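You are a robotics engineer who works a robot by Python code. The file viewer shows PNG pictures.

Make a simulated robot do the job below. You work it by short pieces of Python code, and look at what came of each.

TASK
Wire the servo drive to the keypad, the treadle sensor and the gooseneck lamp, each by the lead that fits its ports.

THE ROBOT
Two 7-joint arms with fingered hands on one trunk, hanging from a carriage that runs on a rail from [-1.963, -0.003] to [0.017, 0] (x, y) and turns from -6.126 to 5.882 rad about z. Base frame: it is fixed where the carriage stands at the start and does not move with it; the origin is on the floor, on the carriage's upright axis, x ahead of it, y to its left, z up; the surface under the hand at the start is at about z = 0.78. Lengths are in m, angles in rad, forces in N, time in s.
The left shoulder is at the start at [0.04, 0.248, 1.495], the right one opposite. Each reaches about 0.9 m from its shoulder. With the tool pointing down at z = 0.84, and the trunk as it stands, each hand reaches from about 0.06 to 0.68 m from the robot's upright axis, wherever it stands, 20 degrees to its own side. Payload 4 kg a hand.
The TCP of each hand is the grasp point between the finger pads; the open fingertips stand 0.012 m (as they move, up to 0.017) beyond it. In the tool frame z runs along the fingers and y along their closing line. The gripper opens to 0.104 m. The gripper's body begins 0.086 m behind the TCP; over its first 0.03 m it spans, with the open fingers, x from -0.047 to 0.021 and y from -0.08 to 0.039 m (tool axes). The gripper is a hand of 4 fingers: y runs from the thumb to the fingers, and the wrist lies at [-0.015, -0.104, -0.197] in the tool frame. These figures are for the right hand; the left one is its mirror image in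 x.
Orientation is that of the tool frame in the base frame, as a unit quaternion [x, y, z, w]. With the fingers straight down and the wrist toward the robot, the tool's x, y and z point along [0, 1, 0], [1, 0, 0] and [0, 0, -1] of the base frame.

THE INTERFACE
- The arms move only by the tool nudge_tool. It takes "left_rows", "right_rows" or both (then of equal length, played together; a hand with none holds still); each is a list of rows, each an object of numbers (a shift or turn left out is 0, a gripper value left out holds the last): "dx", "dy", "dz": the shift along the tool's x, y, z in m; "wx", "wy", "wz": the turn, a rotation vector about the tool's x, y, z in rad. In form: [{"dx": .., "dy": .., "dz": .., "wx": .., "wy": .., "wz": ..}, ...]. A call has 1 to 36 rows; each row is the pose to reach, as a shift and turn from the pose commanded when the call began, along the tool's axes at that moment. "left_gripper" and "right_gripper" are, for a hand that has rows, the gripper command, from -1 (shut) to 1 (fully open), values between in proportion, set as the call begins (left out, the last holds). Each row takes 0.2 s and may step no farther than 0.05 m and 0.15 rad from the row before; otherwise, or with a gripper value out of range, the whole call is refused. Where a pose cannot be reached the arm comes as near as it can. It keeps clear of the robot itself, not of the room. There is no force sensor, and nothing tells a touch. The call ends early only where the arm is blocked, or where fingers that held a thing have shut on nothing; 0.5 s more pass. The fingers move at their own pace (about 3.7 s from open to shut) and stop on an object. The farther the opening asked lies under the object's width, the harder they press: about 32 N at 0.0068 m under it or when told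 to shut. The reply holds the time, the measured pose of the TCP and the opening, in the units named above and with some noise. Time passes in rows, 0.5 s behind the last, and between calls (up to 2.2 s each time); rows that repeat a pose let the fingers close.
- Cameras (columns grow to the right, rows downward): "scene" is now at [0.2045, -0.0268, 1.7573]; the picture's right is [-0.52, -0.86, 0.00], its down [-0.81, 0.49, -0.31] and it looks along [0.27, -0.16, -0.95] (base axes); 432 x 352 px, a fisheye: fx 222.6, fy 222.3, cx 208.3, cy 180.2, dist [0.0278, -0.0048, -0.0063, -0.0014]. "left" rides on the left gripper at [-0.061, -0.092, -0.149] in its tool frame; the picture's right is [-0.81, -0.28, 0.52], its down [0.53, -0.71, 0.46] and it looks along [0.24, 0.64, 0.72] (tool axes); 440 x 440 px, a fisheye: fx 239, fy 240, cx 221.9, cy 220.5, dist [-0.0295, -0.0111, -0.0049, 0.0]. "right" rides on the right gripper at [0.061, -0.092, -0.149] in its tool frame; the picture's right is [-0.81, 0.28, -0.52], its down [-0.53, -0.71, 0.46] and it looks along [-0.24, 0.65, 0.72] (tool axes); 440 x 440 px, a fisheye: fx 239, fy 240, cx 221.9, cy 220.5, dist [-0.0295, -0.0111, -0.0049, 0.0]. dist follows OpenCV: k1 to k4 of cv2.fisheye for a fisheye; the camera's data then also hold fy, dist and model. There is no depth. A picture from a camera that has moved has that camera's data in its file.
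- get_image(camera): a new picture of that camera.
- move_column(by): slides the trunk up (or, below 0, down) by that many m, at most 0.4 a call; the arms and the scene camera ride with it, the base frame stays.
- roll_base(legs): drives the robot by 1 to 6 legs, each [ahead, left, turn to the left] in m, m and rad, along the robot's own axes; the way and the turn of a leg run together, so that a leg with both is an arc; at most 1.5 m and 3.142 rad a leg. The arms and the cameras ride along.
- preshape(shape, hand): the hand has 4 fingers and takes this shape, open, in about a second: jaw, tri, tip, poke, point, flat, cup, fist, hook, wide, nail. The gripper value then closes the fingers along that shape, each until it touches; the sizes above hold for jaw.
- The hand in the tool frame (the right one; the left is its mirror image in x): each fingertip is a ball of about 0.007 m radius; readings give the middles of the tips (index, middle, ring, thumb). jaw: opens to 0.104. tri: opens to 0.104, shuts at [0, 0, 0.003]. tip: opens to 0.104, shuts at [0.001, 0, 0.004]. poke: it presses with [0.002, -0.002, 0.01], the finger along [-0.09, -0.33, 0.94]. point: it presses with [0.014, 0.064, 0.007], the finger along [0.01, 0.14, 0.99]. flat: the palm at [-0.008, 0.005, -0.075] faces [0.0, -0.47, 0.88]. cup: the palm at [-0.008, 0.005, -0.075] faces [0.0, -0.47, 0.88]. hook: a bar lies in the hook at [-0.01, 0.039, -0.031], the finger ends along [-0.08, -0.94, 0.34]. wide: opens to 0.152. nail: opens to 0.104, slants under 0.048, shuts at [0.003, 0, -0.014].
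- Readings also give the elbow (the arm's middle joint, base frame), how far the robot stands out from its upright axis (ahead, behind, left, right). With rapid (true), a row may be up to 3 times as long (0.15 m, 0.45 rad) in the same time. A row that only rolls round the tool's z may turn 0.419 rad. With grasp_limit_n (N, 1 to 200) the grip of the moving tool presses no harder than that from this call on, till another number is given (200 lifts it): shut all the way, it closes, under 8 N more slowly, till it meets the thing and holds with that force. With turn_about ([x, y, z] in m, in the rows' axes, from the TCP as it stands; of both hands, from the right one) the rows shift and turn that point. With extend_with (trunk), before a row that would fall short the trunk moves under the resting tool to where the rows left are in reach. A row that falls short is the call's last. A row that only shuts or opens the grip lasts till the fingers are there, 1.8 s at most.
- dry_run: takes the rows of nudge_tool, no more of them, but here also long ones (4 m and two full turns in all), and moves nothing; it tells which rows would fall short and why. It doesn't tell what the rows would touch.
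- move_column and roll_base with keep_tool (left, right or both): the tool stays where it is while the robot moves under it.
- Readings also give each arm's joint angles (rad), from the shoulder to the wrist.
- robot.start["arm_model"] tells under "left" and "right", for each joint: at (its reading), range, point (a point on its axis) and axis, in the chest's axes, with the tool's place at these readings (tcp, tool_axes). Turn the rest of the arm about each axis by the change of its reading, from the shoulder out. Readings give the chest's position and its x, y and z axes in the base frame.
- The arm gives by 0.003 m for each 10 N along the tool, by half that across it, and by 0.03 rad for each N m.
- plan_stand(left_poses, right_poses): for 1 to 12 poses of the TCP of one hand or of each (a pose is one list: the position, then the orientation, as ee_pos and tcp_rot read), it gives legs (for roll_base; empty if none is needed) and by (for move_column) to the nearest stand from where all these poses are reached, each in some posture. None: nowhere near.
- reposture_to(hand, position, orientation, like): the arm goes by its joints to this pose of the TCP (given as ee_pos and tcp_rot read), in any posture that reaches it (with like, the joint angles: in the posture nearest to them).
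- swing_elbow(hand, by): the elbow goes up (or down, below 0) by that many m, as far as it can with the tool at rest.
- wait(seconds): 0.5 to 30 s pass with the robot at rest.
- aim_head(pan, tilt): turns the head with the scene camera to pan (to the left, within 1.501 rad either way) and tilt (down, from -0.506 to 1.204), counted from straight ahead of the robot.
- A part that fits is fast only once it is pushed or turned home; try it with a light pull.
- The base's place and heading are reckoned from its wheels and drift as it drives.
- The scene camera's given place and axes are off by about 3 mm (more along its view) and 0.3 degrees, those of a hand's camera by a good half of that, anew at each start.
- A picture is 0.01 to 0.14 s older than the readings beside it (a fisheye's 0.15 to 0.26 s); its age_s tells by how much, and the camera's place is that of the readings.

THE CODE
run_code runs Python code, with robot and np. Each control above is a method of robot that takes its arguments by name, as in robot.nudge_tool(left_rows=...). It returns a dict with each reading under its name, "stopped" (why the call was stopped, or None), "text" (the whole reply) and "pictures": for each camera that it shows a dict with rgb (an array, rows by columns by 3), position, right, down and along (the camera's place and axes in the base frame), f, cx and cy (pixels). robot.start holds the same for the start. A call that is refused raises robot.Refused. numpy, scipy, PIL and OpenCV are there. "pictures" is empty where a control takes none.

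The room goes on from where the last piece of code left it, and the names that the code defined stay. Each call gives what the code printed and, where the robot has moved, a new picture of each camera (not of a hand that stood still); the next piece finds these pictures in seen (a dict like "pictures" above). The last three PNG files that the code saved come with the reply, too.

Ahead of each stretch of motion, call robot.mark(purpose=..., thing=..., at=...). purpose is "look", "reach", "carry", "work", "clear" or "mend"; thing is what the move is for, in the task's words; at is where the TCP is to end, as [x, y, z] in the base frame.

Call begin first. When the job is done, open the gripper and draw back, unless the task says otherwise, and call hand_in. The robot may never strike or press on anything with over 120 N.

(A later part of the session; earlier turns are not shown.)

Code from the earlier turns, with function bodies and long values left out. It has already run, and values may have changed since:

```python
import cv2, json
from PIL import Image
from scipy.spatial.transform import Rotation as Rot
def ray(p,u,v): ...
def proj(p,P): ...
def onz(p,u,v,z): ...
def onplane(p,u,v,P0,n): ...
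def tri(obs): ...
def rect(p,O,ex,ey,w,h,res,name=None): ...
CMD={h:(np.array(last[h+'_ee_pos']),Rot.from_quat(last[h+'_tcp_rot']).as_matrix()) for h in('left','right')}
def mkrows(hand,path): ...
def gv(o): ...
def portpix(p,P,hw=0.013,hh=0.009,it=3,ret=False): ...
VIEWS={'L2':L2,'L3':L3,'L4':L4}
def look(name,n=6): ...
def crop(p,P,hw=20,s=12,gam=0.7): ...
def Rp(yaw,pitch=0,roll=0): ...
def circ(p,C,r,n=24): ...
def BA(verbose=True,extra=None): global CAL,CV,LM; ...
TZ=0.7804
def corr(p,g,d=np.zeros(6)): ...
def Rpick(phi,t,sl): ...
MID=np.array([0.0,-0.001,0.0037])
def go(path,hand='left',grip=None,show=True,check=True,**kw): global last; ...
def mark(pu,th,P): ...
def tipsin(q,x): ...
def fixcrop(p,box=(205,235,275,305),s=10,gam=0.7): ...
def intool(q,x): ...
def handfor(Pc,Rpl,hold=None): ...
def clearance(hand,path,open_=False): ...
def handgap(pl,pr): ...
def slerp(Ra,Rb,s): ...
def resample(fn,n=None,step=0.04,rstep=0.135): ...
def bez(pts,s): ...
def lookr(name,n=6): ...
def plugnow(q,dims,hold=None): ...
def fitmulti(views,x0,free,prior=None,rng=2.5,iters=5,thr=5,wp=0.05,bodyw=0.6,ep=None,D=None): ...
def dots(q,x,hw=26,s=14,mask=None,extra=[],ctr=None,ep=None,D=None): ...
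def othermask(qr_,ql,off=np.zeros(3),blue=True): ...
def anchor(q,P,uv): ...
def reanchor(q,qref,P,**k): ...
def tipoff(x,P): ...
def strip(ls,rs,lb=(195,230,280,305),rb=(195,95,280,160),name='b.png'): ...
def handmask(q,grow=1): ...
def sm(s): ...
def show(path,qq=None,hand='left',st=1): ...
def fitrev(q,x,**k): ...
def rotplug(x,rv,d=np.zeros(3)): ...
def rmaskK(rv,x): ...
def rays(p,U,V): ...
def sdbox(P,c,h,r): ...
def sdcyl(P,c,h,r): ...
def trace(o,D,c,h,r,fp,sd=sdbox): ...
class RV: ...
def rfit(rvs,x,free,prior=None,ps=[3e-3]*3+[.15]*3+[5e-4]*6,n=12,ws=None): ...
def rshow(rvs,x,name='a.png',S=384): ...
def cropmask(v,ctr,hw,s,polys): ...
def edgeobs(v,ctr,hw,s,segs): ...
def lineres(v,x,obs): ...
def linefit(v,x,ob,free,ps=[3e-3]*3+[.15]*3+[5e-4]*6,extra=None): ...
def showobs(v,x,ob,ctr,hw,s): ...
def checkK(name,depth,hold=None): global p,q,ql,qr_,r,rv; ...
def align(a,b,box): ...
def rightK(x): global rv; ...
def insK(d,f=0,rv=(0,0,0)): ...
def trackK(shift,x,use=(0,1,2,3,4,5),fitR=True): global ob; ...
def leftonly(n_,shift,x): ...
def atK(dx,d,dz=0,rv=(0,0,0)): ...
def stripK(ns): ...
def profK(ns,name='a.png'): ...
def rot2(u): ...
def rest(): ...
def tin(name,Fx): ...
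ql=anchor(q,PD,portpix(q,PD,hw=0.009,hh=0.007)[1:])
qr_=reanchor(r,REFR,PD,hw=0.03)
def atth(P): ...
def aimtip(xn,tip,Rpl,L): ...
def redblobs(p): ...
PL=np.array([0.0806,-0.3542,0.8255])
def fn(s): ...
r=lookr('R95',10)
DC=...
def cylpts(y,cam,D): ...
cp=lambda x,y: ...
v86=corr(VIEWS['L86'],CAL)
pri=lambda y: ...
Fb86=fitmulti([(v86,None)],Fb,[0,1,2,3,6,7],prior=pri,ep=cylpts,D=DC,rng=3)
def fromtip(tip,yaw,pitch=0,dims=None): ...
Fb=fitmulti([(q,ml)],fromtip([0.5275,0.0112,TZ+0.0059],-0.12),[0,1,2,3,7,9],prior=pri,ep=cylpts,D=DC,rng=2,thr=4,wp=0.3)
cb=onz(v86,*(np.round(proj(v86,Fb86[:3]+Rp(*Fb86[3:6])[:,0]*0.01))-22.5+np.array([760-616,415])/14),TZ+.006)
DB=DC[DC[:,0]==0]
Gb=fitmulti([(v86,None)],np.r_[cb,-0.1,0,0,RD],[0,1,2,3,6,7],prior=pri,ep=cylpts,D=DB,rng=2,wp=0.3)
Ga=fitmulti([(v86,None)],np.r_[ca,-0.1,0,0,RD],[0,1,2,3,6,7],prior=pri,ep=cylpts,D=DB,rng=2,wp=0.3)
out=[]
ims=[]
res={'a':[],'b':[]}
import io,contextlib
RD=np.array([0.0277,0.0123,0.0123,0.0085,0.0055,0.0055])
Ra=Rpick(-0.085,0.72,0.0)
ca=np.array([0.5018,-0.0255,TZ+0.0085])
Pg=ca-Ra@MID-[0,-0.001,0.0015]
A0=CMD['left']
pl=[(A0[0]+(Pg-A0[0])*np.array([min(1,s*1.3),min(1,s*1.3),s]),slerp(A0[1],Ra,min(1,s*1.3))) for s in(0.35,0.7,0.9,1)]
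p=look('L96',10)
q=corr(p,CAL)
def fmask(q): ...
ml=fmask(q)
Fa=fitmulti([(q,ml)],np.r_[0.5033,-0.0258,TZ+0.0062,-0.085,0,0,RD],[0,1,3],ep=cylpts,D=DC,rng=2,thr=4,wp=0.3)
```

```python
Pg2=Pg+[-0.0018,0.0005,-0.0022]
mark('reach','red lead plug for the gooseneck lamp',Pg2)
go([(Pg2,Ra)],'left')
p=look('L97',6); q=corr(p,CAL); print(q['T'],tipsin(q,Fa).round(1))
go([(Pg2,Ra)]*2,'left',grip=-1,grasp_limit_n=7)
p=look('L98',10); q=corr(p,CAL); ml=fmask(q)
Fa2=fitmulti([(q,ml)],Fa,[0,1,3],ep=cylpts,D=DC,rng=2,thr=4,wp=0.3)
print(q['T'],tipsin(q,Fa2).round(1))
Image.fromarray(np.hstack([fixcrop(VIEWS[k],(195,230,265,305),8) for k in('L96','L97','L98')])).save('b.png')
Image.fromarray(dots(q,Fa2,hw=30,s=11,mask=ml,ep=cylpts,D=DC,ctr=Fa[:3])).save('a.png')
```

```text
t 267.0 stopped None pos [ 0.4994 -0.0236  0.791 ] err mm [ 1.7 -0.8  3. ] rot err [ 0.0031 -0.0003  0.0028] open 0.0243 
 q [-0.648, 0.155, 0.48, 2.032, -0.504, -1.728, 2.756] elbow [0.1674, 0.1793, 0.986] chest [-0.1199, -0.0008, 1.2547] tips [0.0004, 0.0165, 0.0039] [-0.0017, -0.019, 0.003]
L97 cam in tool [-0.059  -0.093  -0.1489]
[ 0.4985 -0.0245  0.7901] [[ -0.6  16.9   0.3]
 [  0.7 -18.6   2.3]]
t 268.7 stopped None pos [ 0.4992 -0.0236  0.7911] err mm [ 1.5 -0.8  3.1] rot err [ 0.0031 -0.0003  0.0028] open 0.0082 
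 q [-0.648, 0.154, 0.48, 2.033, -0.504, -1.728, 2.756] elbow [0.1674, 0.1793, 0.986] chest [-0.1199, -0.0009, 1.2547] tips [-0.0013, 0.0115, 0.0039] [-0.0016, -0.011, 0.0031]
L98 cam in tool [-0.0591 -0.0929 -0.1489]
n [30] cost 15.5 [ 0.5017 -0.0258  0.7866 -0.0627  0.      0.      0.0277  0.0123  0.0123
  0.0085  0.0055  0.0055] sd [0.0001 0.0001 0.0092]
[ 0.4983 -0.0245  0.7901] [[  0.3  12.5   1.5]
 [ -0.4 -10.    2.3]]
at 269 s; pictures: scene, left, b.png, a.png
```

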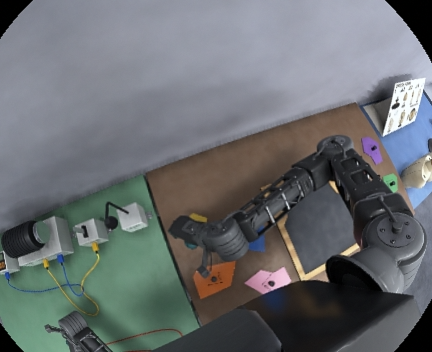

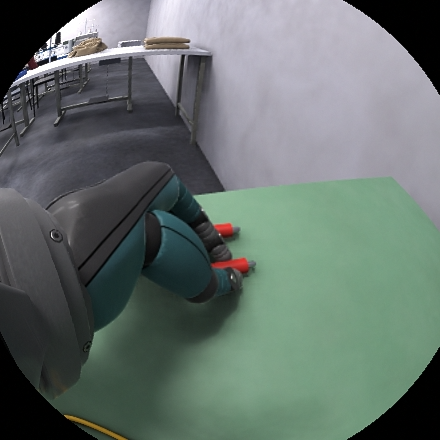

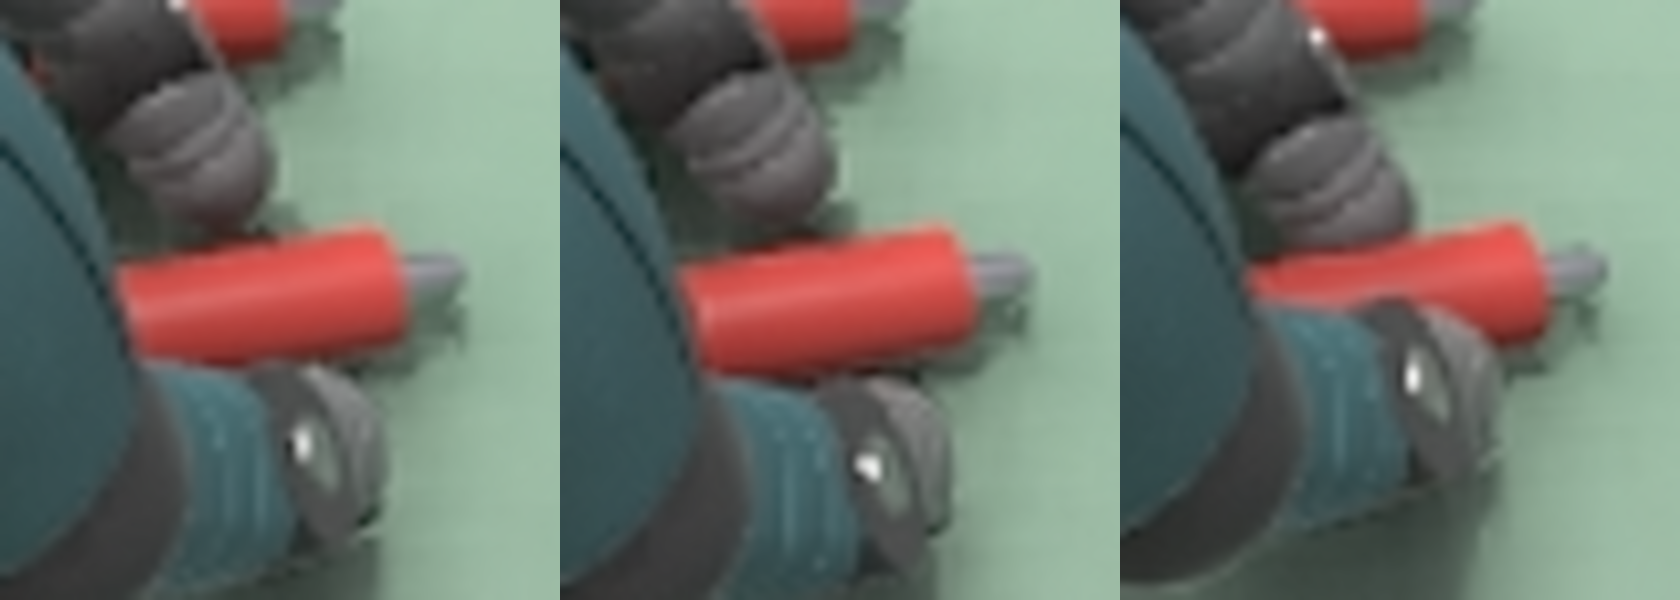

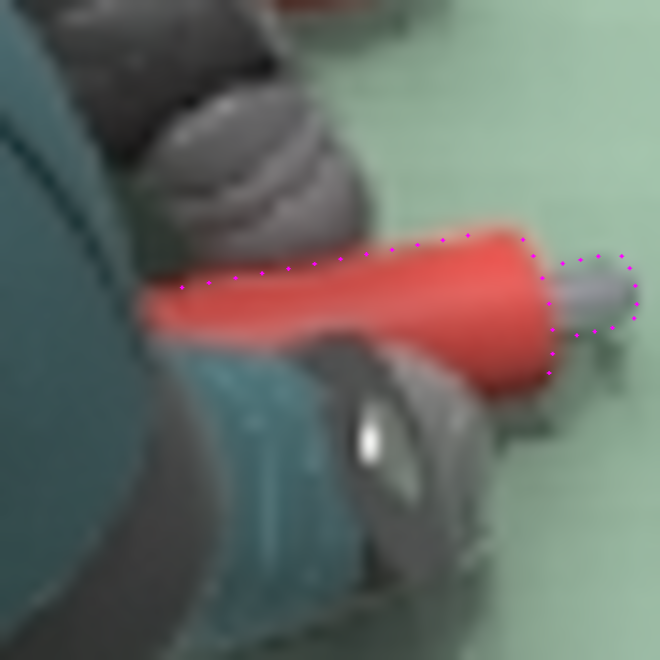

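```python
def shift(a,b,box):
    A_=cv2.resize(np.asarray(VIEWS[a]['rgb'],np.float32),None,fx=8,fy=8,interpolation=cv2.INTER_CUBIC); B_=cv2.resize(np.asarray(VIEWS[b]['rgb'],np.float32),None,fx=8,fy=8,interpolation=cv2.INTER_CUBIC)
    x0,y0,x1,y1=[8*v for v in box]; m=8*12
    sc=cv2.matchTemplate(B_[y0-m:y1+m,x0-m:x1+m,1],A_[y0:y1,x0:x1,1],cv2.TM_CCOEFF_NORMED); j=np.unravel_index(sc.argmax(),sc.shape)
    return (np.array(j[::-1])-m)/8,round(float(sc.max()),2)
for i,nm in((0,'index'),(3,'thumb')):
    C=q['T']+q['Rt']@q['tips'][i]; print(nm,'px per mm along tool x,y,z',[(proj(q,C+q['Rt'][:,k]*0.001)-proj(q,C)).round(2) for k in range(3)])
for k in('L85','L86','L87','L88','L96','L97'):
    print(k,'index',shift('L98',k,(208,240,236,256)),'thumb',shift('L98',k,(224,274,246,296)),VIEWS[k]['tips'][[0,3]].tolist())
def withtips(k):
    v=corr(VIEWS[k],CAL); im=fixcrop(v,(195,230,265,305),8).copy()
    for i in(0,3):
        pts=proj(v,np.array([e[0] for e in circ(v,v['T']+v['Rt']@v['tips'][i],0.007)]))
        cv2.polylines(im,[np.round((pts-[195,230]+.5)*8-.5).astype(np.int32)],True,(255,255,0),1,cv2.LINE_AA)
    return im
Image.fromarray(np.hstack([withtips(k) for k in('L85','L97','L98')])).save('b.png')
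```

```text
index px per mm along tool x,y,z [array([-0.99,  0.6 ]), array([-0.35, -0.97]), array([0.62, 0.42])]
thumb px per mm along tool x,y,z [array([-1.07,  0.61]), array([-0.39, -1.09]), array([0.63, 0.34])]
L85 index (array([1.875, 0.625]), 0.85) thumb (array([3.875, 7.5  ]), 0.62) [[-0.0014, 0.0112, 0.0028], [-0.0006, -0.0137, 0.0027]]
L86 index (array([0.75, 0.  ]), 0.86) thumb (array([1.75, 1.25]), 0.69) [[-0.0007, 0.0099, 0.0045], [-0.0029, -0.0138, 0.0031]]
L87 index (array([-1., -4.]), 0.67) thumb (array([  2.875, -12.   ]), 0.66) [[-0.0003, 0.011, 0.0041], [-0.0029, -0.0138, 0.0031]]
L88 index (array([-0.5 , -3.75]), 0.67) thumb (array([  1.875, -11.   ]), 0.67) [[-0.0003, 0.011, 0.0041], [-0.0029, -0.0138, 0.0031]]
L96 index (array([0.75 , 0.875]), 0.85) thumb (array([1.125, 8.375]), 0.91) [[0.0004, 0.0165, 0.0039], [0.001, -0.0198, 0.0021]]
L97 index (array([0.875, 1.   ]), 0.86) thumb (array([ 2., 11.]), 0.87) [[0.0004, 0.0165, 0.0039], [-0.0017, -0.019, 0.003]]
at 269 s; pictures: b.png
```

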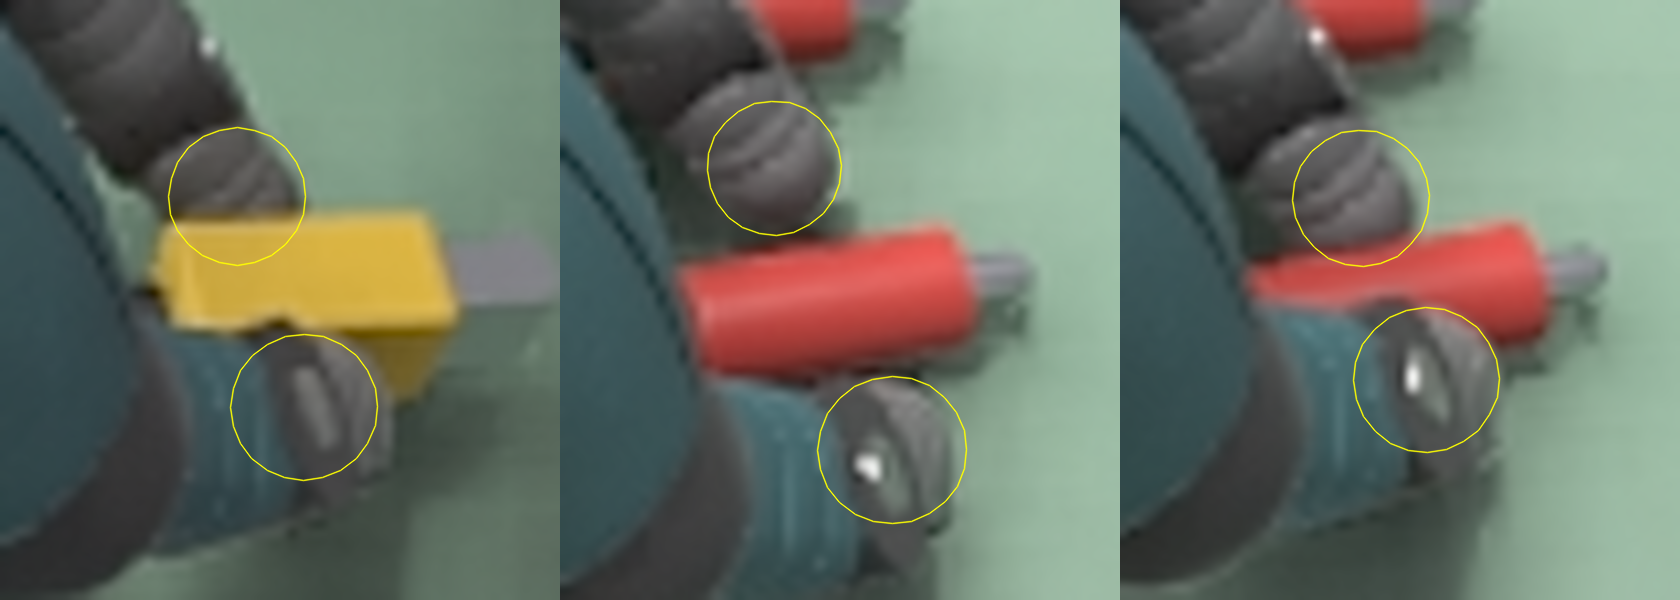

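```python
Pg3=Pg2+[-0.0008,-0.0005,-0.0028]
mark('reach','red lead plug for the gooseneck lamp',Pg3)
go([(Pg2+[0,0,-0.0008],Ra),(Pg3,Ra)],'left',grip=gv(0.016))
p=look('L99',6); q=corr(p,CAL); print(q['T'],tipsin(q,Fa2).round(1))
go([(Pg3,Ra)],'left',grip=-1,grasp_limit_n=7.5)
p=look('L100',10); q=corr(p,CAL); ml=fmask(q)
Fa3=fitmulti([(q,ml)],Fa2,[0,1,3],ep=cylpts,D=DC,rng=2,thr=4,wp=0.3)
print(q['T'],tipsin(q,Fa3).round(1))
Image.fromarray(np.hstack([fixcrop(VIEWS[k],(195,230,265,305),8) for k in('L98','L99','L100')])).save('b.png')
Image.fromarray(dots(q,Fa3,hw=30,s=11,mask=ml,ep=cylpts,D=DC,ctr=Fa[:3])).save('a.png')
```

```text
t 270.2 stopped None pos [ 0.4993 -0.0235  0.7917] err mm [ 2.4 -0.2  6.5] rot err [ 0.006  -0.0048  0.0061] open 0.0178 
 q [-0.644, 0.154, 0.478, 2.028, -0.508, -1.728, 2.758] elbow [0.1659, 0.1785, 0.9858] chest [-0.1198, -0.0008, 1.2548] tips [-0.0009, 0.0132, 0.0031] [-0.0025, -0.0146, 0.0034]
L99 cam in tool [-0.0607 -0.0917 -0.1478]
[ 0.4998 -0.0236  0.7909] [[  0.9  15.2   2.6]
 [  1.9 -12.6   3.3]]
t 271.5 stopped None pos [ 0.4998 -0.0231  0.7917] err mm [2.9 0.2 6.5] rot err [ 0.006  -0.0048  0.0061] open 0.0113 
 q [-0.644, 0.154, 0.478, 2.026, -0.51, -1.728, 2.758] elbow [0.1659, 0.1785, 0.9858] chest [-0.118, -0.0009, 1.2548] tips [-0.0009, 0.011, 0.0035] [-0.0018, -0.0112, 0.0017]
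L100 cam in tool [-0.0606 -0.0919 -0.1478]
n [30] cost 14.1 [ 0.5036 -0.0243  0.7866 -0.0691  0.      0.      0.0277  0.0123  0.0123
  0.0085  0.0055  0.0055] sd [0.0001 0.0001 0.0097]
[ 0.5003 -0.0233  0.7909] [[ -0.3  11.8   2.3]
 [ -1.  -10.4   4.1]]
at 272 s; pictures: scene, left, b.png, a.png
```

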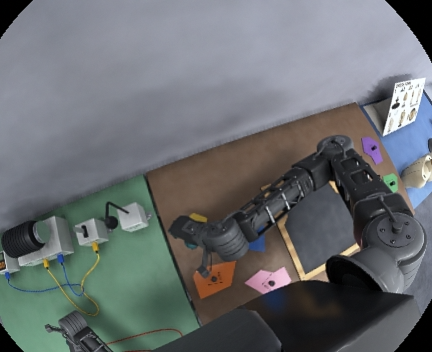

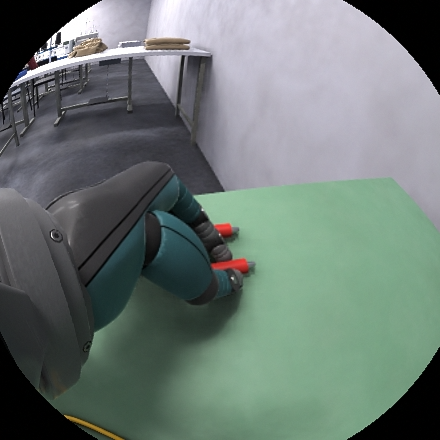

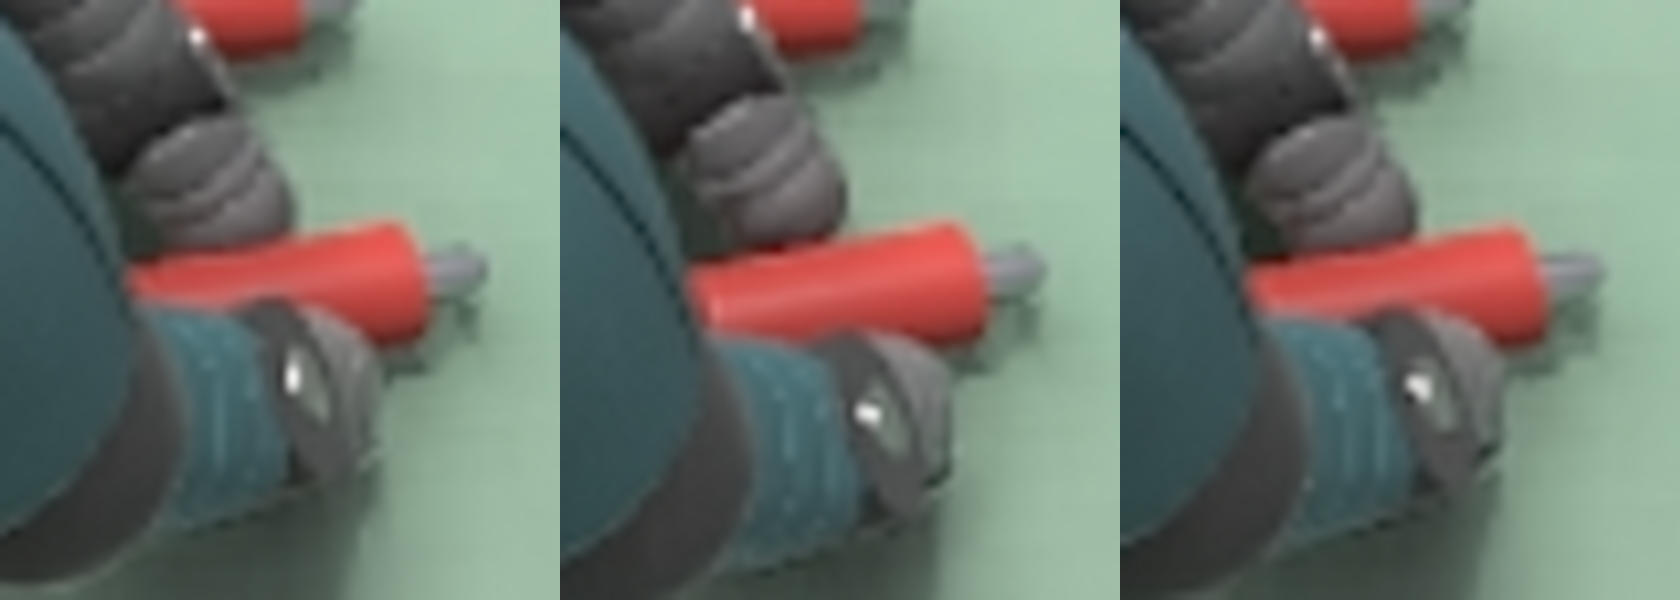

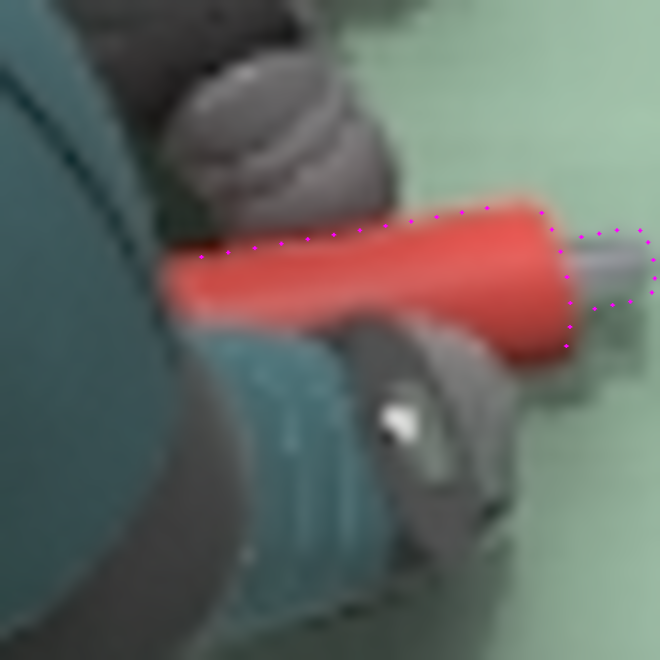

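```python
HOLD=intool(corr(VIEWS['L98'],CAL),Fa2); print(HOLD)
RLa=Rp(-np.pi/2,0,-1.25)
mark('carry','red lead plug to the gooseneck lamp',handfor(PL+[0,0.05,0.012],RLa)[0])
go([(Pg2+[0.0005,0,0.0005],Ra),(Pg2+[0.001,0,0.0012],Ra),(Pg2+[0.001,0,0.004],Ra),(Pg2+[0,0,0.011],Ra),(Pg2+[-0.003,-0.002,0.02],Ra)],'left',grip=-1,grasp_limit_n=9)
p=look('L101',10); q=corr(p,CAL); ml=fmask(q); x=plugnow(q,RD)
F=fitmulti([(q,ml)],x,[0,1,2,3,4],ep=cylpts,D=DC,rng=2.5,thr=4,wp=0.7)
print(tipsin(q,F).round(1),intool(q,F))
Image.fromarray(np.hstack([fixcrop(VIEWS[k],(195,230,265,305),8) for k in('L98','L100','L101')])).save('b.png')
```

```text
(array([-0.0003, -0.001 ,  0.0049]), array([[-0.751 ,  0.0155, -0.6601],
       [ 0.0197,  0.9998,  0.0011],
       [ 0.66  , -0.0122, -0.7512]]))
t 273.2 stopped None pos [ 0.4955 -0.0276  0.81  ] err mm [ 0.8 -2.8  2. ] rot err [ 0.0031 -0.0003  0.0028] open 0.009 
 q [-0.648, 0.15, 0.492, 2.093, -0.508, -1.773, 2.714] elbow [0.1666, 0.1802, 0.9842] chest [-0.1186, -0.0002, 1.2561] tips [-0.0006, 0.0109, 0.0036] [-0.0009, -0.0117, 0.0027]
L101 cam in tool [-0.0614 -0.0918 -0.1492]
n [31] cost 4.2 [ 0.4983 -0.0291  0.8061 -0.1056  0.0395  0.001   0.0277  0.0123  0.0123
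  0.0085  0.0055  0.0055] sd [0.0006 0.0006 0.0011 0.0163 0.0242]
[[ -0.3  12.1   2. ]
 [ -0.1 -10.5   2.8]] (array([ 0.0008, -0.0012,  0.005 ]), array([[-0.725 , -0.0171, -0.6885],
       [-0.0237,  0.9997,  0.0001],
       [ 0.6883,  0.0164, -0.7252]]))
at 273 s; pictures: scene, left, b.png
```

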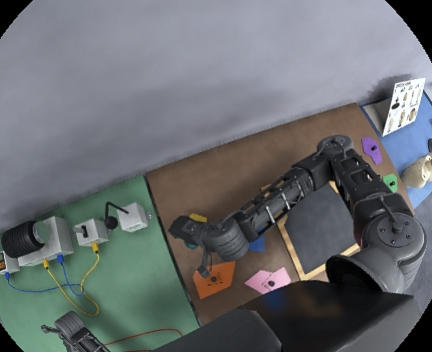

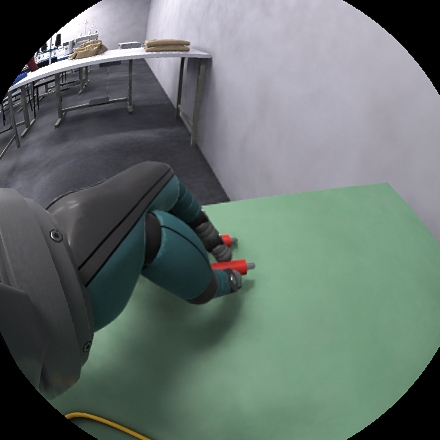

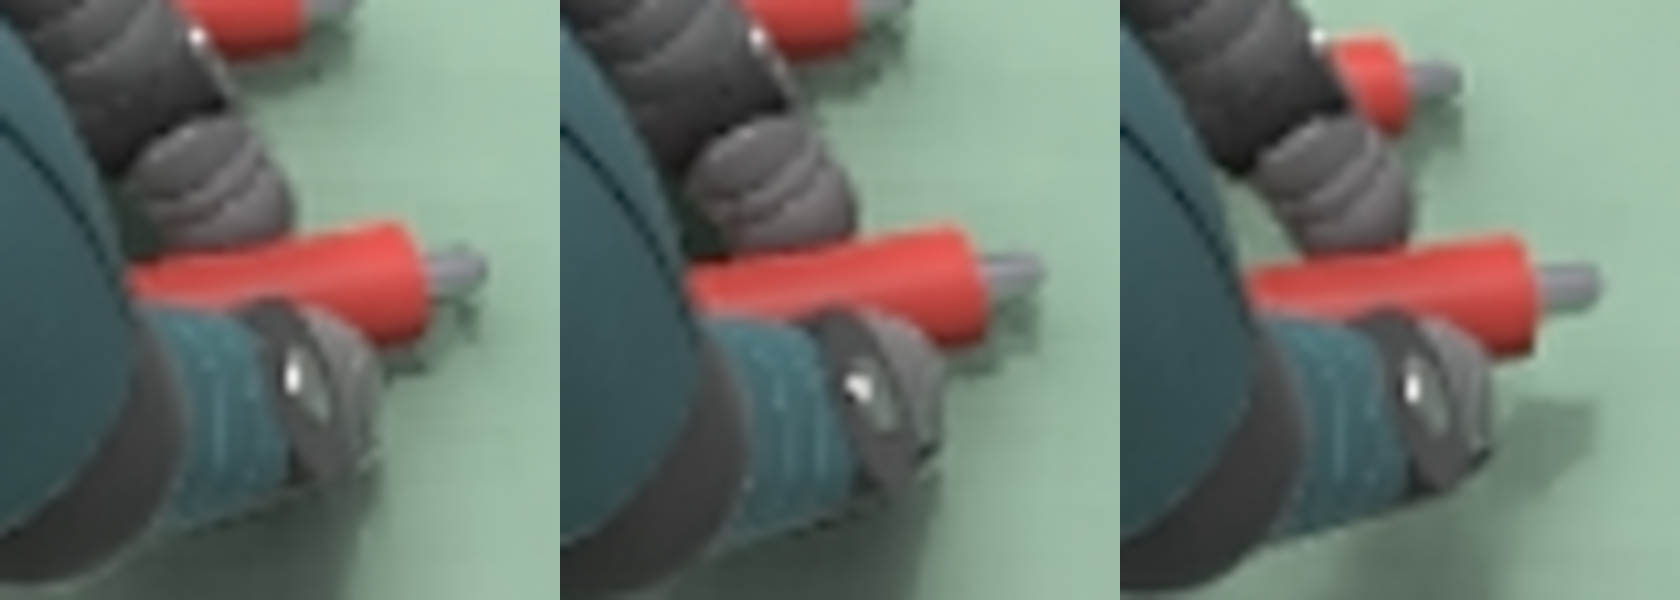

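```python
HOLD=intool(q,F)
P0,R0=CMD['left']; c1=P0+R0@HOLD[0]; e0=Rot.from_matrix(R0@HOLD[1]).as_euler('ZYX')
PL0=onplane(r,*portpix(r,PL,0.009,0.007)[1:],[0,-0.3538,0],[0,1,0]) if False else portpix(r,[PL[0],-0.3538,PL[2]],0.009,0.007,ret=True); print(PL0)
cst=np.array([0.0795,-0.3538,0.8253])+[0,0.048,0.010]
def fn(s):
    c=bez([c1,c1+[-0.01,-0.08,0.09],[0.42,-0.26,0.89],[0.10,-0.26,0.89],cst],s)
    return handfor(c,Rp(e0[0]+(-np.pi/2-e0[0])*sm(s/0.9),e0[1]*(1-s),-1.3*sm((s-0.1)/0.8)))
pl=resample(fn,step=0.032,rstep=0.12)
print(len(pl),clearance('left',pl),handgap(pl,[CMD['right']]*len(pl)))
show(pl,st=2); print(robot.dry_run(left_rows=mkrows('left',pl))['text'][:400])
```

```text
(array([ 0.0755, -0.3538,  0.8298]), (np.float64(0.0066), np.float64(0.006200000000000001)))
21 {'lamp': 0.04, 'neck': 0.049, 'table': 0.021} 0.11
[ 0.49  -0.047  0.829] [-0.52 -0.02  0.56  2.14 -0.68 -1.71  2.52] el [0.12 0.14 0.96] wr [ 0.339 -0.135  0.967] 0.0
[ 0.47  -0.096  0.859] [-0.41 -0.21  0.58  2.25 -0.81 -1.57  2.29] el [0.07 0.1  0.95] wr [ 0.308 -0.155  1.001] 0.0
[ 0.441 -0.135  0.873] [-0.47 -0.28  0.54  2.39 -0.68 -1.45  2.2 ] el [0.04 0.11 0.96] wr [ 0.28  -0.144  1.027] 0.0
[ 0.41  -0.163  0.88 ] [-0.57 -0.28  0.5   2.48 -0.45 -1.38  2.15] el [0.04 0.14 0.98] wr [ 0.264 -0.124  1.045] 0.0
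[ 0.375 -0.187  0.884] [-0.67 -0.25  0.49  2.49 -0.19 -1.31  2.11] el [0.04 0.17 0.99] wr [ 0.257 -0.106  1.055] 0.0303
[ 0.337 -0.208  0.885] [-0.75 -0.2   0.5   2.49  0.09 -1.26  2.05] el [0.05 0.19 1.  ] wr [ 0.257 -0.092  1.058] 0.0469
[ 0.295 -0.226  0.884] [-0.8  -0.14  0.49  2.49  0.35 -1.24  1.98] el [0.07 0.21 1.01] wr [ 0.26  -0.087  1.055] 0.0418
[ 0.246 -0.244  0.881] [-0.82 -0.06  0.46  2.49  0.57 -1.23  1.94] el [0.09 0.22 1.01] wr [ 0.261 -0.093  1.044] 0.02
[ 0.189 -0.262  0.874] [-0.81  0.04  0.36  2.47  0.73 -1.23  1.92] el [0.12 0.22 1.01] wr [ 0.252 -0.111  1.026] 0.0
[ 0.131 -0.278  0.862] [-0.77  0.11  0.21  2.41  0.77 -1.18  1.96] el [0.14 0.21 1.01] wr [ 0.226 -0.134  1.004] 0.0
[ 0.084 -0.303  0.835] [-0.71  0.13  0.03  2.32  0.64 -1.09  2.03] el [0.14 0.19 0.99] wr [ 0.183 -0.159  0.974] 0.0
left hand would fall short: row 9, 10, 11, 12, 13, 14, 15, 16, 17, 18, 19, 20, 21 (row 9: joint 4 at its end (1 is at the shoulder); short by 0.021 m and 0.122 rad; another posture of the arm reaches the last pose; with extend_with the robot looks for a place from which the rows are in reach)
left fingertips at the last pose, as now bent (base frame): [[0.086, -0.307, 0.825], [0.118, -0.26, 0.849]
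at 273 s; pictures: scene
```

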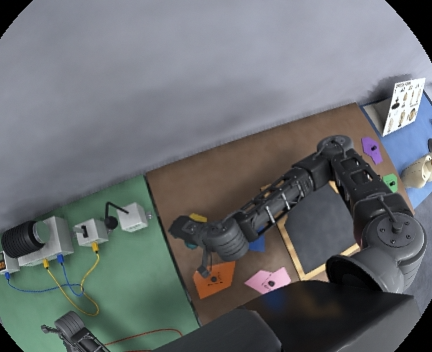

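```python
cst=np.array([0.079,-0.355,0.8255])+[0,0.048,0.010]
def fn(s):
    c=bez([c1,c1+[-0.005,-0.09,0.1],[0.45,-0.24,0.89],[0.36,-0.285,0.88],[0.10,-0.285,0.88],cst],s)
    return handfor(c,Rp(e0[0]+(-np.pi/2-e0[0])*sm(s/0.85),e0[1]*(1-s),-1.35*sm((s-0.02)/0.6)))
pl=resample(fn,step=0.032,rstep=0.12)
print(len(pl),clearance('left',pl),handgap(pl,[CMD['right']]*len(pl)))
show(pl,st=2); print(robot.dry_run(left_rows=mkrows('left',pl))['text'][:400])
```

```text
24 {'lamp': 0.039, 'neck': 0.048, 'table': 0.019} 0.111
[ 0.493 -0.047  0.83 ] [-0.51 -0.02  0.57  2.13 -0.67 -1.71  2.52] el [0.12 0.14 0.96] wr [ 0.342 -0.136  0.968] 0.0
[ 0.482 -0.096  0.861] [-0.36 -0.22  0.67  2.26 -0.7  -1.56  2.29] el [0.07 0.08 0.95] wr [ 0.328 -0.146  1.014] 0.0
[ 0.469 -0.13   0.874] [-0.34 -0.29  0.72  2.36 -0.5  -1.47  2.18] el [0.05 0.07 0.95] wr [ 0.32  -0.131  1.041] 0.0
[ 0.454 -0.157  0.881] [-0.37 -0.3   0.78  2.42 -0.21 -1.42  2.11] el [0.04 0.08 0.95] wr [ 0.321 -0.109  1.054] 0.0
[ 0.436 -0.18   0.884] [-0.43 -0.27  0.83  2.43  0.11 -1.41  2.06] el [0.05 0.1  0.96] wr [ 0.33  -0.087  1.058] 0.0
[ 0.413 -0.201  0.885] [-0.49 -0.21  0.86  2.4   0.43 -1.39  2.02] el [0.07 0.12 0.96] wr [ 0.345 -0.072  1.053] 0.0
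[ 0.385 -0.222  0.884] [-0.55 -0.13  0.85  2.35  0.73 -1.38  1.98] el [0.09 0.15 0.97] wr [ 0.36  -0.065  1.042] 0.0
[ 0.347 -0.242  0.882] [-0.61 -0.03  0.79  2.28  0.97 -1.37  1.94] el [0.12 0.17 0.98] wr [ 0.37  -0.073  1.026] 0.0
[ 0.29  -0.262  0.879] [-0.66  0.07  0.66  2.26  1.08 -1.35  1.89] el [0.14 0.18 0.99] wr [ 0.357 -0.098  1.015] 0.0
[ 0.229 -0.276  0.873] [-0.69  0.14  0.5   2.3   1.06 -1.3   1.89] el [0.16 0.19 0.99] wr [ 0.32  -0.123  1.009] 0.0
[ 0.168 -0.286  0.865] [-0.71  0.18  0.32  2.33  0.97 -1.23  1.93] el [0.17 0.2  1.  ] wr [ 0.272 -0.142  1.   ] 0.0
[ 0.108 -0.296  0.852] [-0.72  0.17  0.13  2.34  0.79 -1.13  2.01] el [0.16 0.2  1.  ] wr [ 0.214 -0.152  0.986] 0.0
[ 0.083 -0.304  0.835] [-0.7   0.16  0.04  2.3   0.72 -1.07  2.04] el [0.15 0.19 0.99] wr [ 0.189 -0.16   0.969] 0.0
every row is in reach
left fingertips at the last pose, as now bent (base frame): [[0.085, -0.308, 0.825], [0.118, -0.261, 0.848], [0.111, -0.243, 0.849], [0.08, -0.308, 0.847]]
at 273 s; pictures: scene
```

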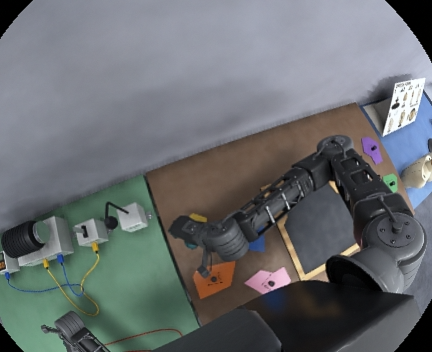

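```python
mark('carry','red lead plug to the gooseneck lamp',pl[-1][0])
go(pl,'left')
p=look('L102',10); q=corr(p,CAL); r=lookr('R102',10)
x=plugnow(q,RD)
Image.fromarray(np.hstack([crop(q,x[:3]+[0,-0.025,0],50,8),crop(r,x[:3]+[0,-0.025,0],50,8)])).save('a.png')
```

```text
t 278.5 stopped None pos [ 0.0826 -0.3065  0.8383] err mm [-0.7 -2.4  3. ] rot err [ 0.0049 -0.0028  0.0036] open 0.0102 
 q [-0.691, 0.234, 0.01, 2.307, 0.717, -1.045, 2.115] elbow [0.1752, 0.1886, 0.9906] chest [-0.1185, -0.0002, 1.2562] tips [-0.0008, 0.0102, 0.0037] [0.0006, -0.0118, 0.0027]
L102 cam in tool [-0.0634 -0.0909 -0.1512]
at 279 s; pictures: scene, left, a.png
```

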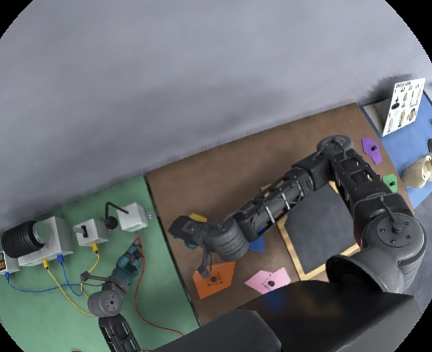

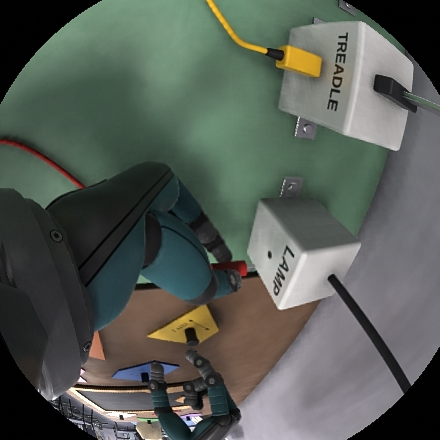

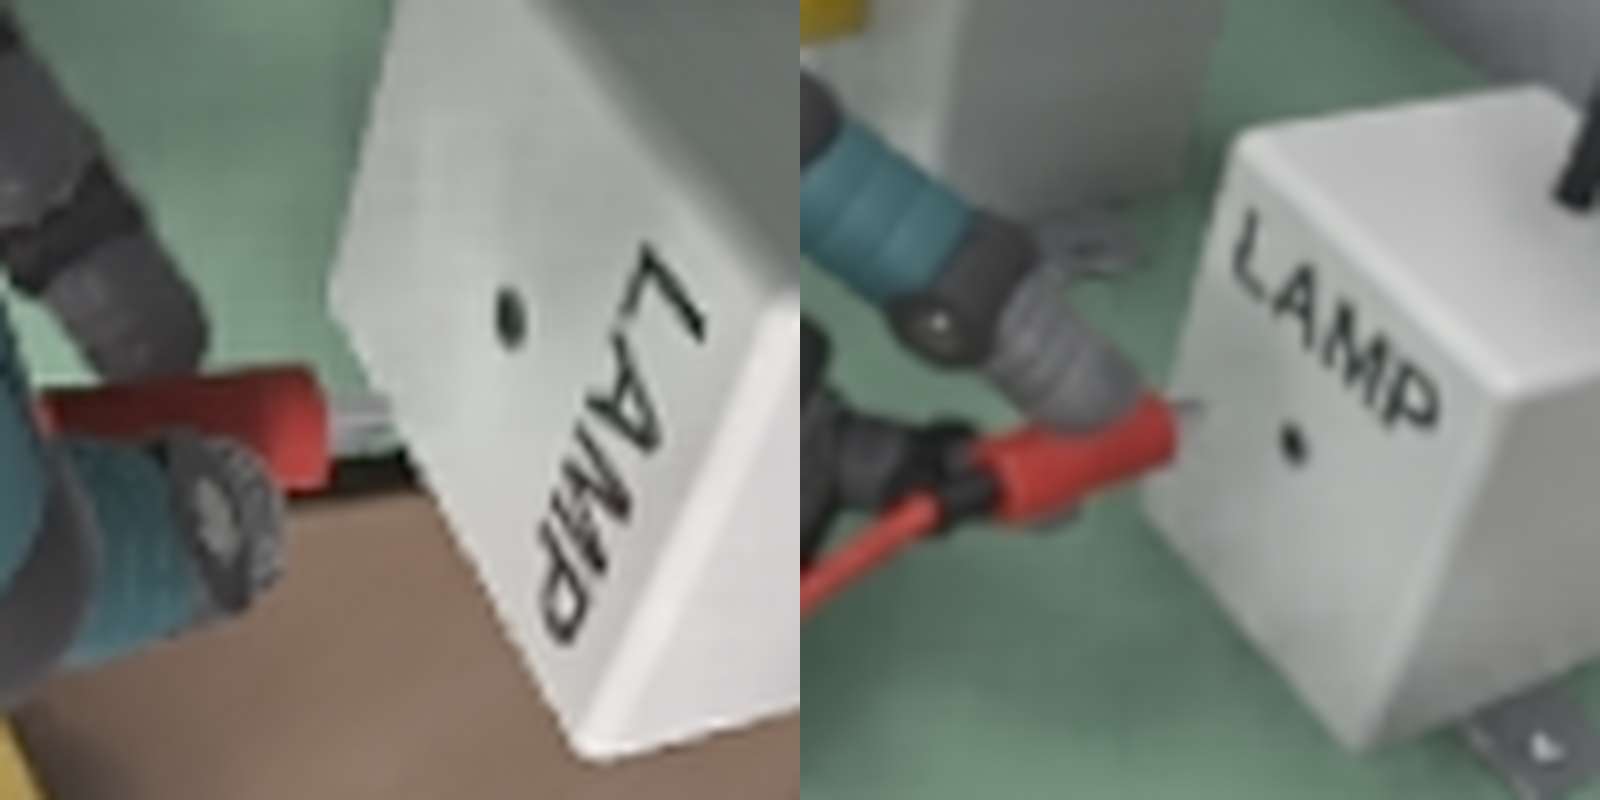

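```python
g0=onplane(q,269,255,*([1,-0.355] if False else [])) if False else None
def facept(p,u,v,y=-0.355):
    d=ray(p,u,v); return p['position']+d*(y-p['position'][1])/d[1]
ol=portpix(q,facept(q,269,255),0.008,0.007); orr=portpix(r,facept(r,204.5,155),0.008,0.007); PL,e=tri([ol,orr]); print(PL,e)
REFL=anchor(q,PL,ol[1:]); REFR=anchor(r,PL,orr[1:])
print(portpix(REFL,PL,0.008,0.007,ret=True),portpix(REFR,PL,0.008,0.007,ret=True))
u0,v0=np.round(proj(r,x[:3]+[0,-0.025,0])).astype(int); cr=(u0-50+(1085-800)/8-.5,v0-50+457/8-.5)
c,e=tri([(REFL,*proj(q,x[:3])),(REFR,*cr)]); print(c,e,x[:3])
ml=handmask(q); mr=othermask(REFR,q,c-x[:3],blue=False)
F=fitmulti([(REFL,ml),(REFR,mr)],np.r_[c,x[3:]],[0,1,2],ep=cylpts,D=DB,rng=2)
F2=fitmulti([(REFL,ml),(REFR,mr)],F,[0,1,2,3,4,6,7],ep=cylpts,D=DB,rng=1.6,wp=0.3)
print(tipoff(F2,PL),F2[3:5]-[-np.pi/2,0],tipsin(q,F2).round(1))
def portring(P,d=0.007):
    pts=[P+d/2*np.array([np.cos(a),0,np.sin(a)]) for a in np.linspace(0,2*np.pi,17)]; return list(zip(pts,pts[1:]))
Image.fromarray(np.hstack([dots(REFL,F2,hw=32,s=12,mask=ml,ep=cylpts,D=DC,extra=portring(PL),ctr=PL+[0,.026,0.005]),dots(REFR,F2,hw=32,s=12,mask=mr,ep=cylpts,D=DC,extra=portring(PL),ctr=PL+[0,.03,0.005])])).save('a.png')
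Image.fromarray(np.hstack([rect(v,PL+[0.05,0,0.05],[-1,0,0],[0,0,-1],0.1,0.105,0.00016) for v in(REFL,REFR)])).save('b.png')
```

```text
[ 0.0787 -0.3543  0.826 ] [array([0.2, 0.1]), array([-0.1,  0.1])]
(array([ 0.0787, -0.3543,  0.826 ]), (np.float64(0.007), np.float64(0.007))) (array([ 0.0787, -0.3543,  0.8259]), (np.float64(0.0066), np.float64(0.0066)))
[ 0.0785 -0.3116  0.8372] [array([1. , 0.4]), array([-0.7,  0.4])] [ 0.0807 -0.3097  0.8386]
n [19, 23] cost 8.4 [ 0.0791 -0.3107  0.8377 -1.5662  0.0057 -1.3502  0.0277  0.0123  0.0123
  0.0085  0.0055  0.0055] sd [0.0001 0.0002 0.0002]
n [19, 21] cost 2.9 [ 0.0791 -0.3102  0.838  -1.5393 -0.0445 -1.3502  0.0282  0.0128  0.0123
  0.0085  0.0055  0.0055] sd [0.0001 0.0004 0.0003 0.019  0.0205 0.0007 0.0004]
[ 1.17 21.55 13.05] [ 0.0315 -0.0445] [[ -0.9  11.2   3.7]
 [ -1.1 -10.9   3.5]]
at 279 s; pictures: a.png, b.png
```

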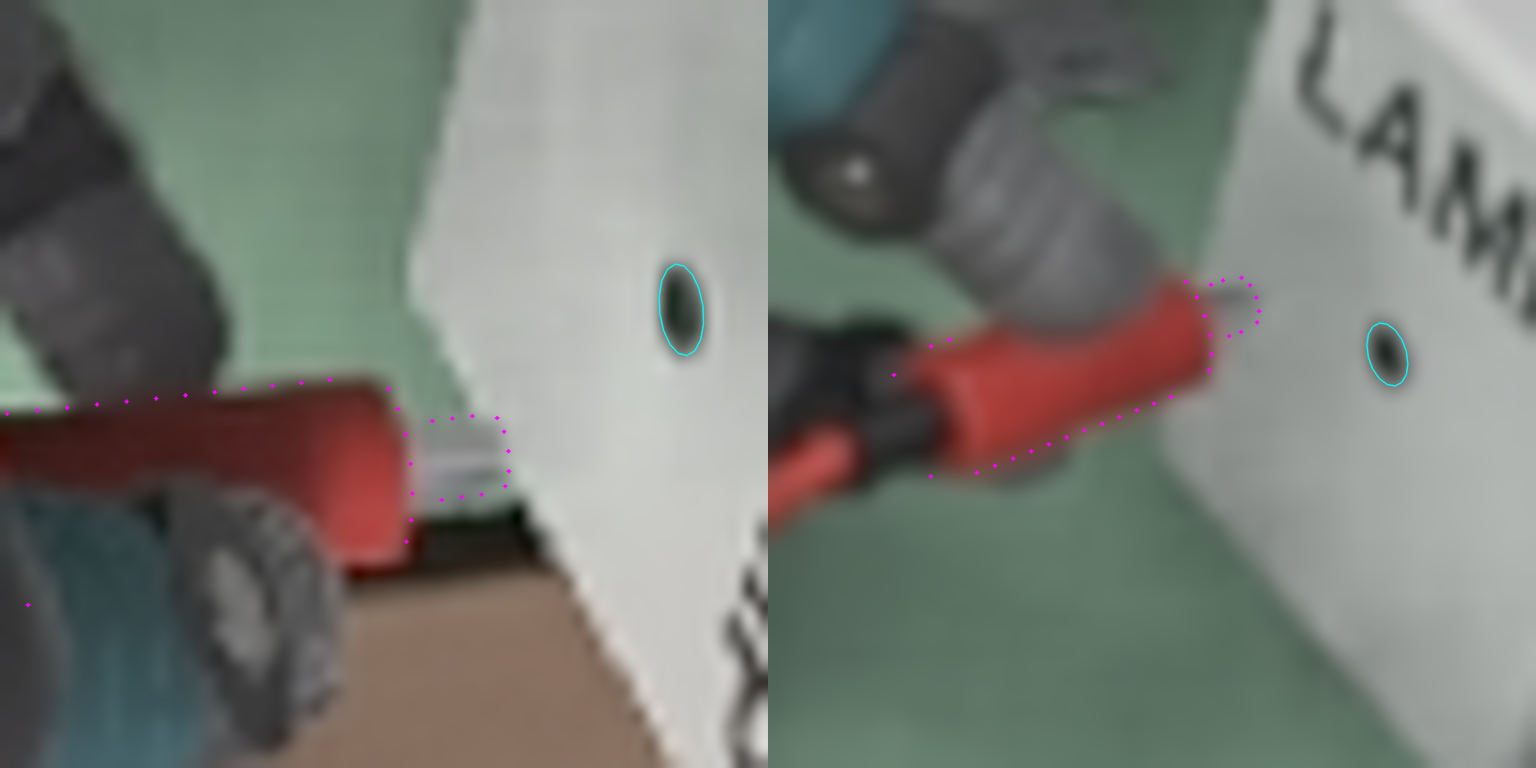

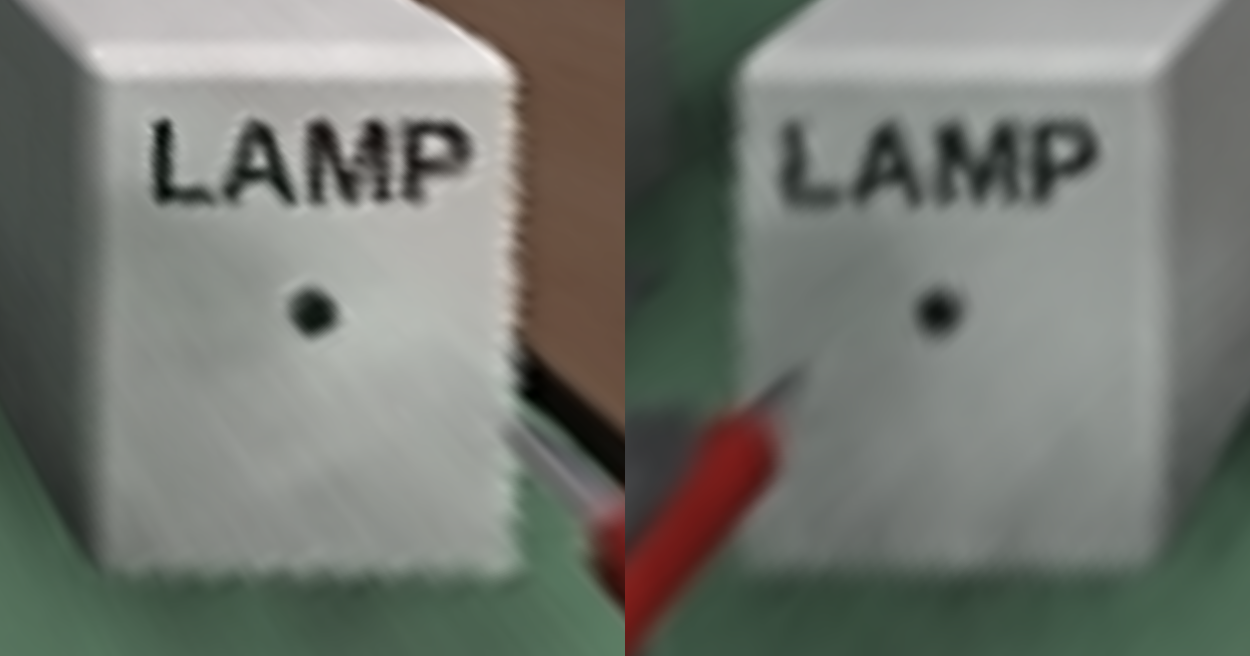

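```python
RD=np.array([0.028,0.0126,0.0126,0.009,0.0055,0.0055]); LR=RD[0]/2+RD[3]
DB=np.array([(0,k,s) for k in(0,1) for s in np.r_[np.linspace(-0.85,0.5,12),0.6,0.68,0.75,0.82,0.88]]+[(0,k,a) for k in(2,3) for a in np.linspace(0,2*np.pi,28,endpoint=False)])
def lmask(q):
    m=np.zeros((440,440),np.uint8)
    C=q['T']+q['Rt']@q['tips'][3]; cv2.fillConvexPoly(m,np.round(proj(q,np.array([e[0] for e in circ(q,C,0.0085)]))).astype(np.int32),1)
    h=handmask(q); h[:,232:]=0; return m|h
ml=lmask(q); xx=np.r_[F2[:6],RD]
F2=fitmulti([(REFL,ml),(REFR,mr)],xx,[0,1,2,3,4],ep=cylpts,D=DB,rng=1.6,wp=0.3); print(tipoff(F2,PL),F2[3:5]-[-np.pi/2,0])
HOLD=intool(q,F2); F102=F2.copy()
def checkc(name,P,depth,ang,hw=0.028,fit_only=False):
    global ql,qr_,q,ml,mr
    if not fit_only: look('L'+name,10); lookr('R'+name,10)
    q=corr(VIEWS['L'+name],CAL); r_=VIEWS['R'+name]
    ql=reanchor(q,REFL,P,hw=hw); qr_=reanchor(r_,REFR,P,hw=hw)
    x=np.r_[np.array(P)+[0,-depth,0]-Rp(*ang)[:,0]*LR,ang,RD]
    ml=lmask(q); mr=othermask(qr_,q,x[:3]-plugnow(q,RD)[:3],blue=False)
    F=fitmulti([(ql,ml),(qr_,mr)],x,[0,1,2],ep=cylpts,D=DB)
    F2=fitmulti([(ql,ml),(qr_,mr)],F,[0,1,2,3,4],ep=cylpts,D=DB,wp=0.7,rng=1.6)
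    v=dict(ql); v['T']=q['T']+ql['position']-q['position']
    print('tip-port mm',tipoff(F,P),tipoff(F2,P),'angles',(F2[3:5]-[-np.pi/2,0]).round(3),'TCP by label',((v['T']-VIEWS['L'+name]['cmd'][0])*1000).round(1),'tips',tipsin(v,F2).round(1).tolist())
    Image.fromarray(np.hstack([dots(ql,F2,mask=ml,extra=portring(P),ctr=P+[0,.012,0],ep=cylpts,D=np.vstack([DB,DC[DC[:,0]==1]])),dots(qr_,F2,mask=mr,extra=portring(P),ctr=P+[0,.015,0],ep=cylpts,D=np.vstack([DB,DC[DC[:,0]==1]]))])).save('a.png')
    return F,F2
RLa=Rp(-np.pi/2,0,F2[5])
T1=aimtip(F2,PL+[0,0.0045,0.0002],RLa,LR); print(clearance('left',[T1]))
mark('carry','red lead plug to the gooseneck lamp',T1[0])
A0=CMD['left']
pl=[(A0[0]+(T1[0]-A0[0])*np.array([s,s,sm(s*1.15)]),slerp(A0[1],T1[1],min(1,s*1.25))) for s in(0.3,0.6,0.85,1)]
go(pl,'left')
F,F2=checkc('103',PL,-0.0045,(-np.pi/2,0,F102[5]))
RBOX=(150,125,235,190)
strip(['L101','L102','L103'],['R102','R102','R103'],rb=RBOX)
```

```text
n [30, 34] cost 5.7 [ 0.0791 -0.3104  0.8379 -1.5461 -0.0431 -1.3502  0.028   0.0126  0.0126
  0.009   0.0055  0.0055] sd [0.0001 0.0001 0.0001 0.0133 0.0142]
[ 1.01 20.96 12.91] [ 0.0247 -0.0431]
{'lamp': 0.021, 'neck': 0.036, 'table': 0.009}
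t 279.6 stopped None pos [ 0.0839 -0.3213  0.8243] err mm [ 0.9 -0.6  0.6] rot err [ 0.0064 -0.0028  0.0046] open 0.0103 
 q [-0.604, 0.244, -0.009, 2.239, 0.717, -1.108, 2.135] elbow [0.1834, 0.1666, 0.9784] chest [-0.1186, -0.0001, 1.2561] tips [-0.0008, 0.0102, 0.0037] [0.0006, -0.0118, 0.0027]
L103 cam in tool [-0.0616 -0.09   -0.1496]
label match 0.971
label match 0.995
n [29, 34] cost 6.8 [ 0.0793 -0.3239  0.8246 -1.5708  0.     -1.3502  0.028   0.0126  0.0126
  0.009   0.0055  0.0055] sd [0.0001 0.0001 0.0001]
n [29, 34] cost 5.8 [ 0.0793 -0.3239  0.8246 -1.5659 -0.0196 -1.3502  0.028   0.0126  0.0126
  0.009   0.0055  0.0055] sd [0.0001 0.0001 0.0001 0.0136 0.0147]
tip-port mm [ 0.6   7.38 -1.37] [ 0.75  7.38 -0.95] angles [ 0.005 -0.02 ] TCP by label [ 1.2 -0.9  0.5] tips [[-0.2, 11.8, 2.5], [0.0, -10.2, 2.2]]
at 280 s; pictures: scene, left, a.png, b.png
```

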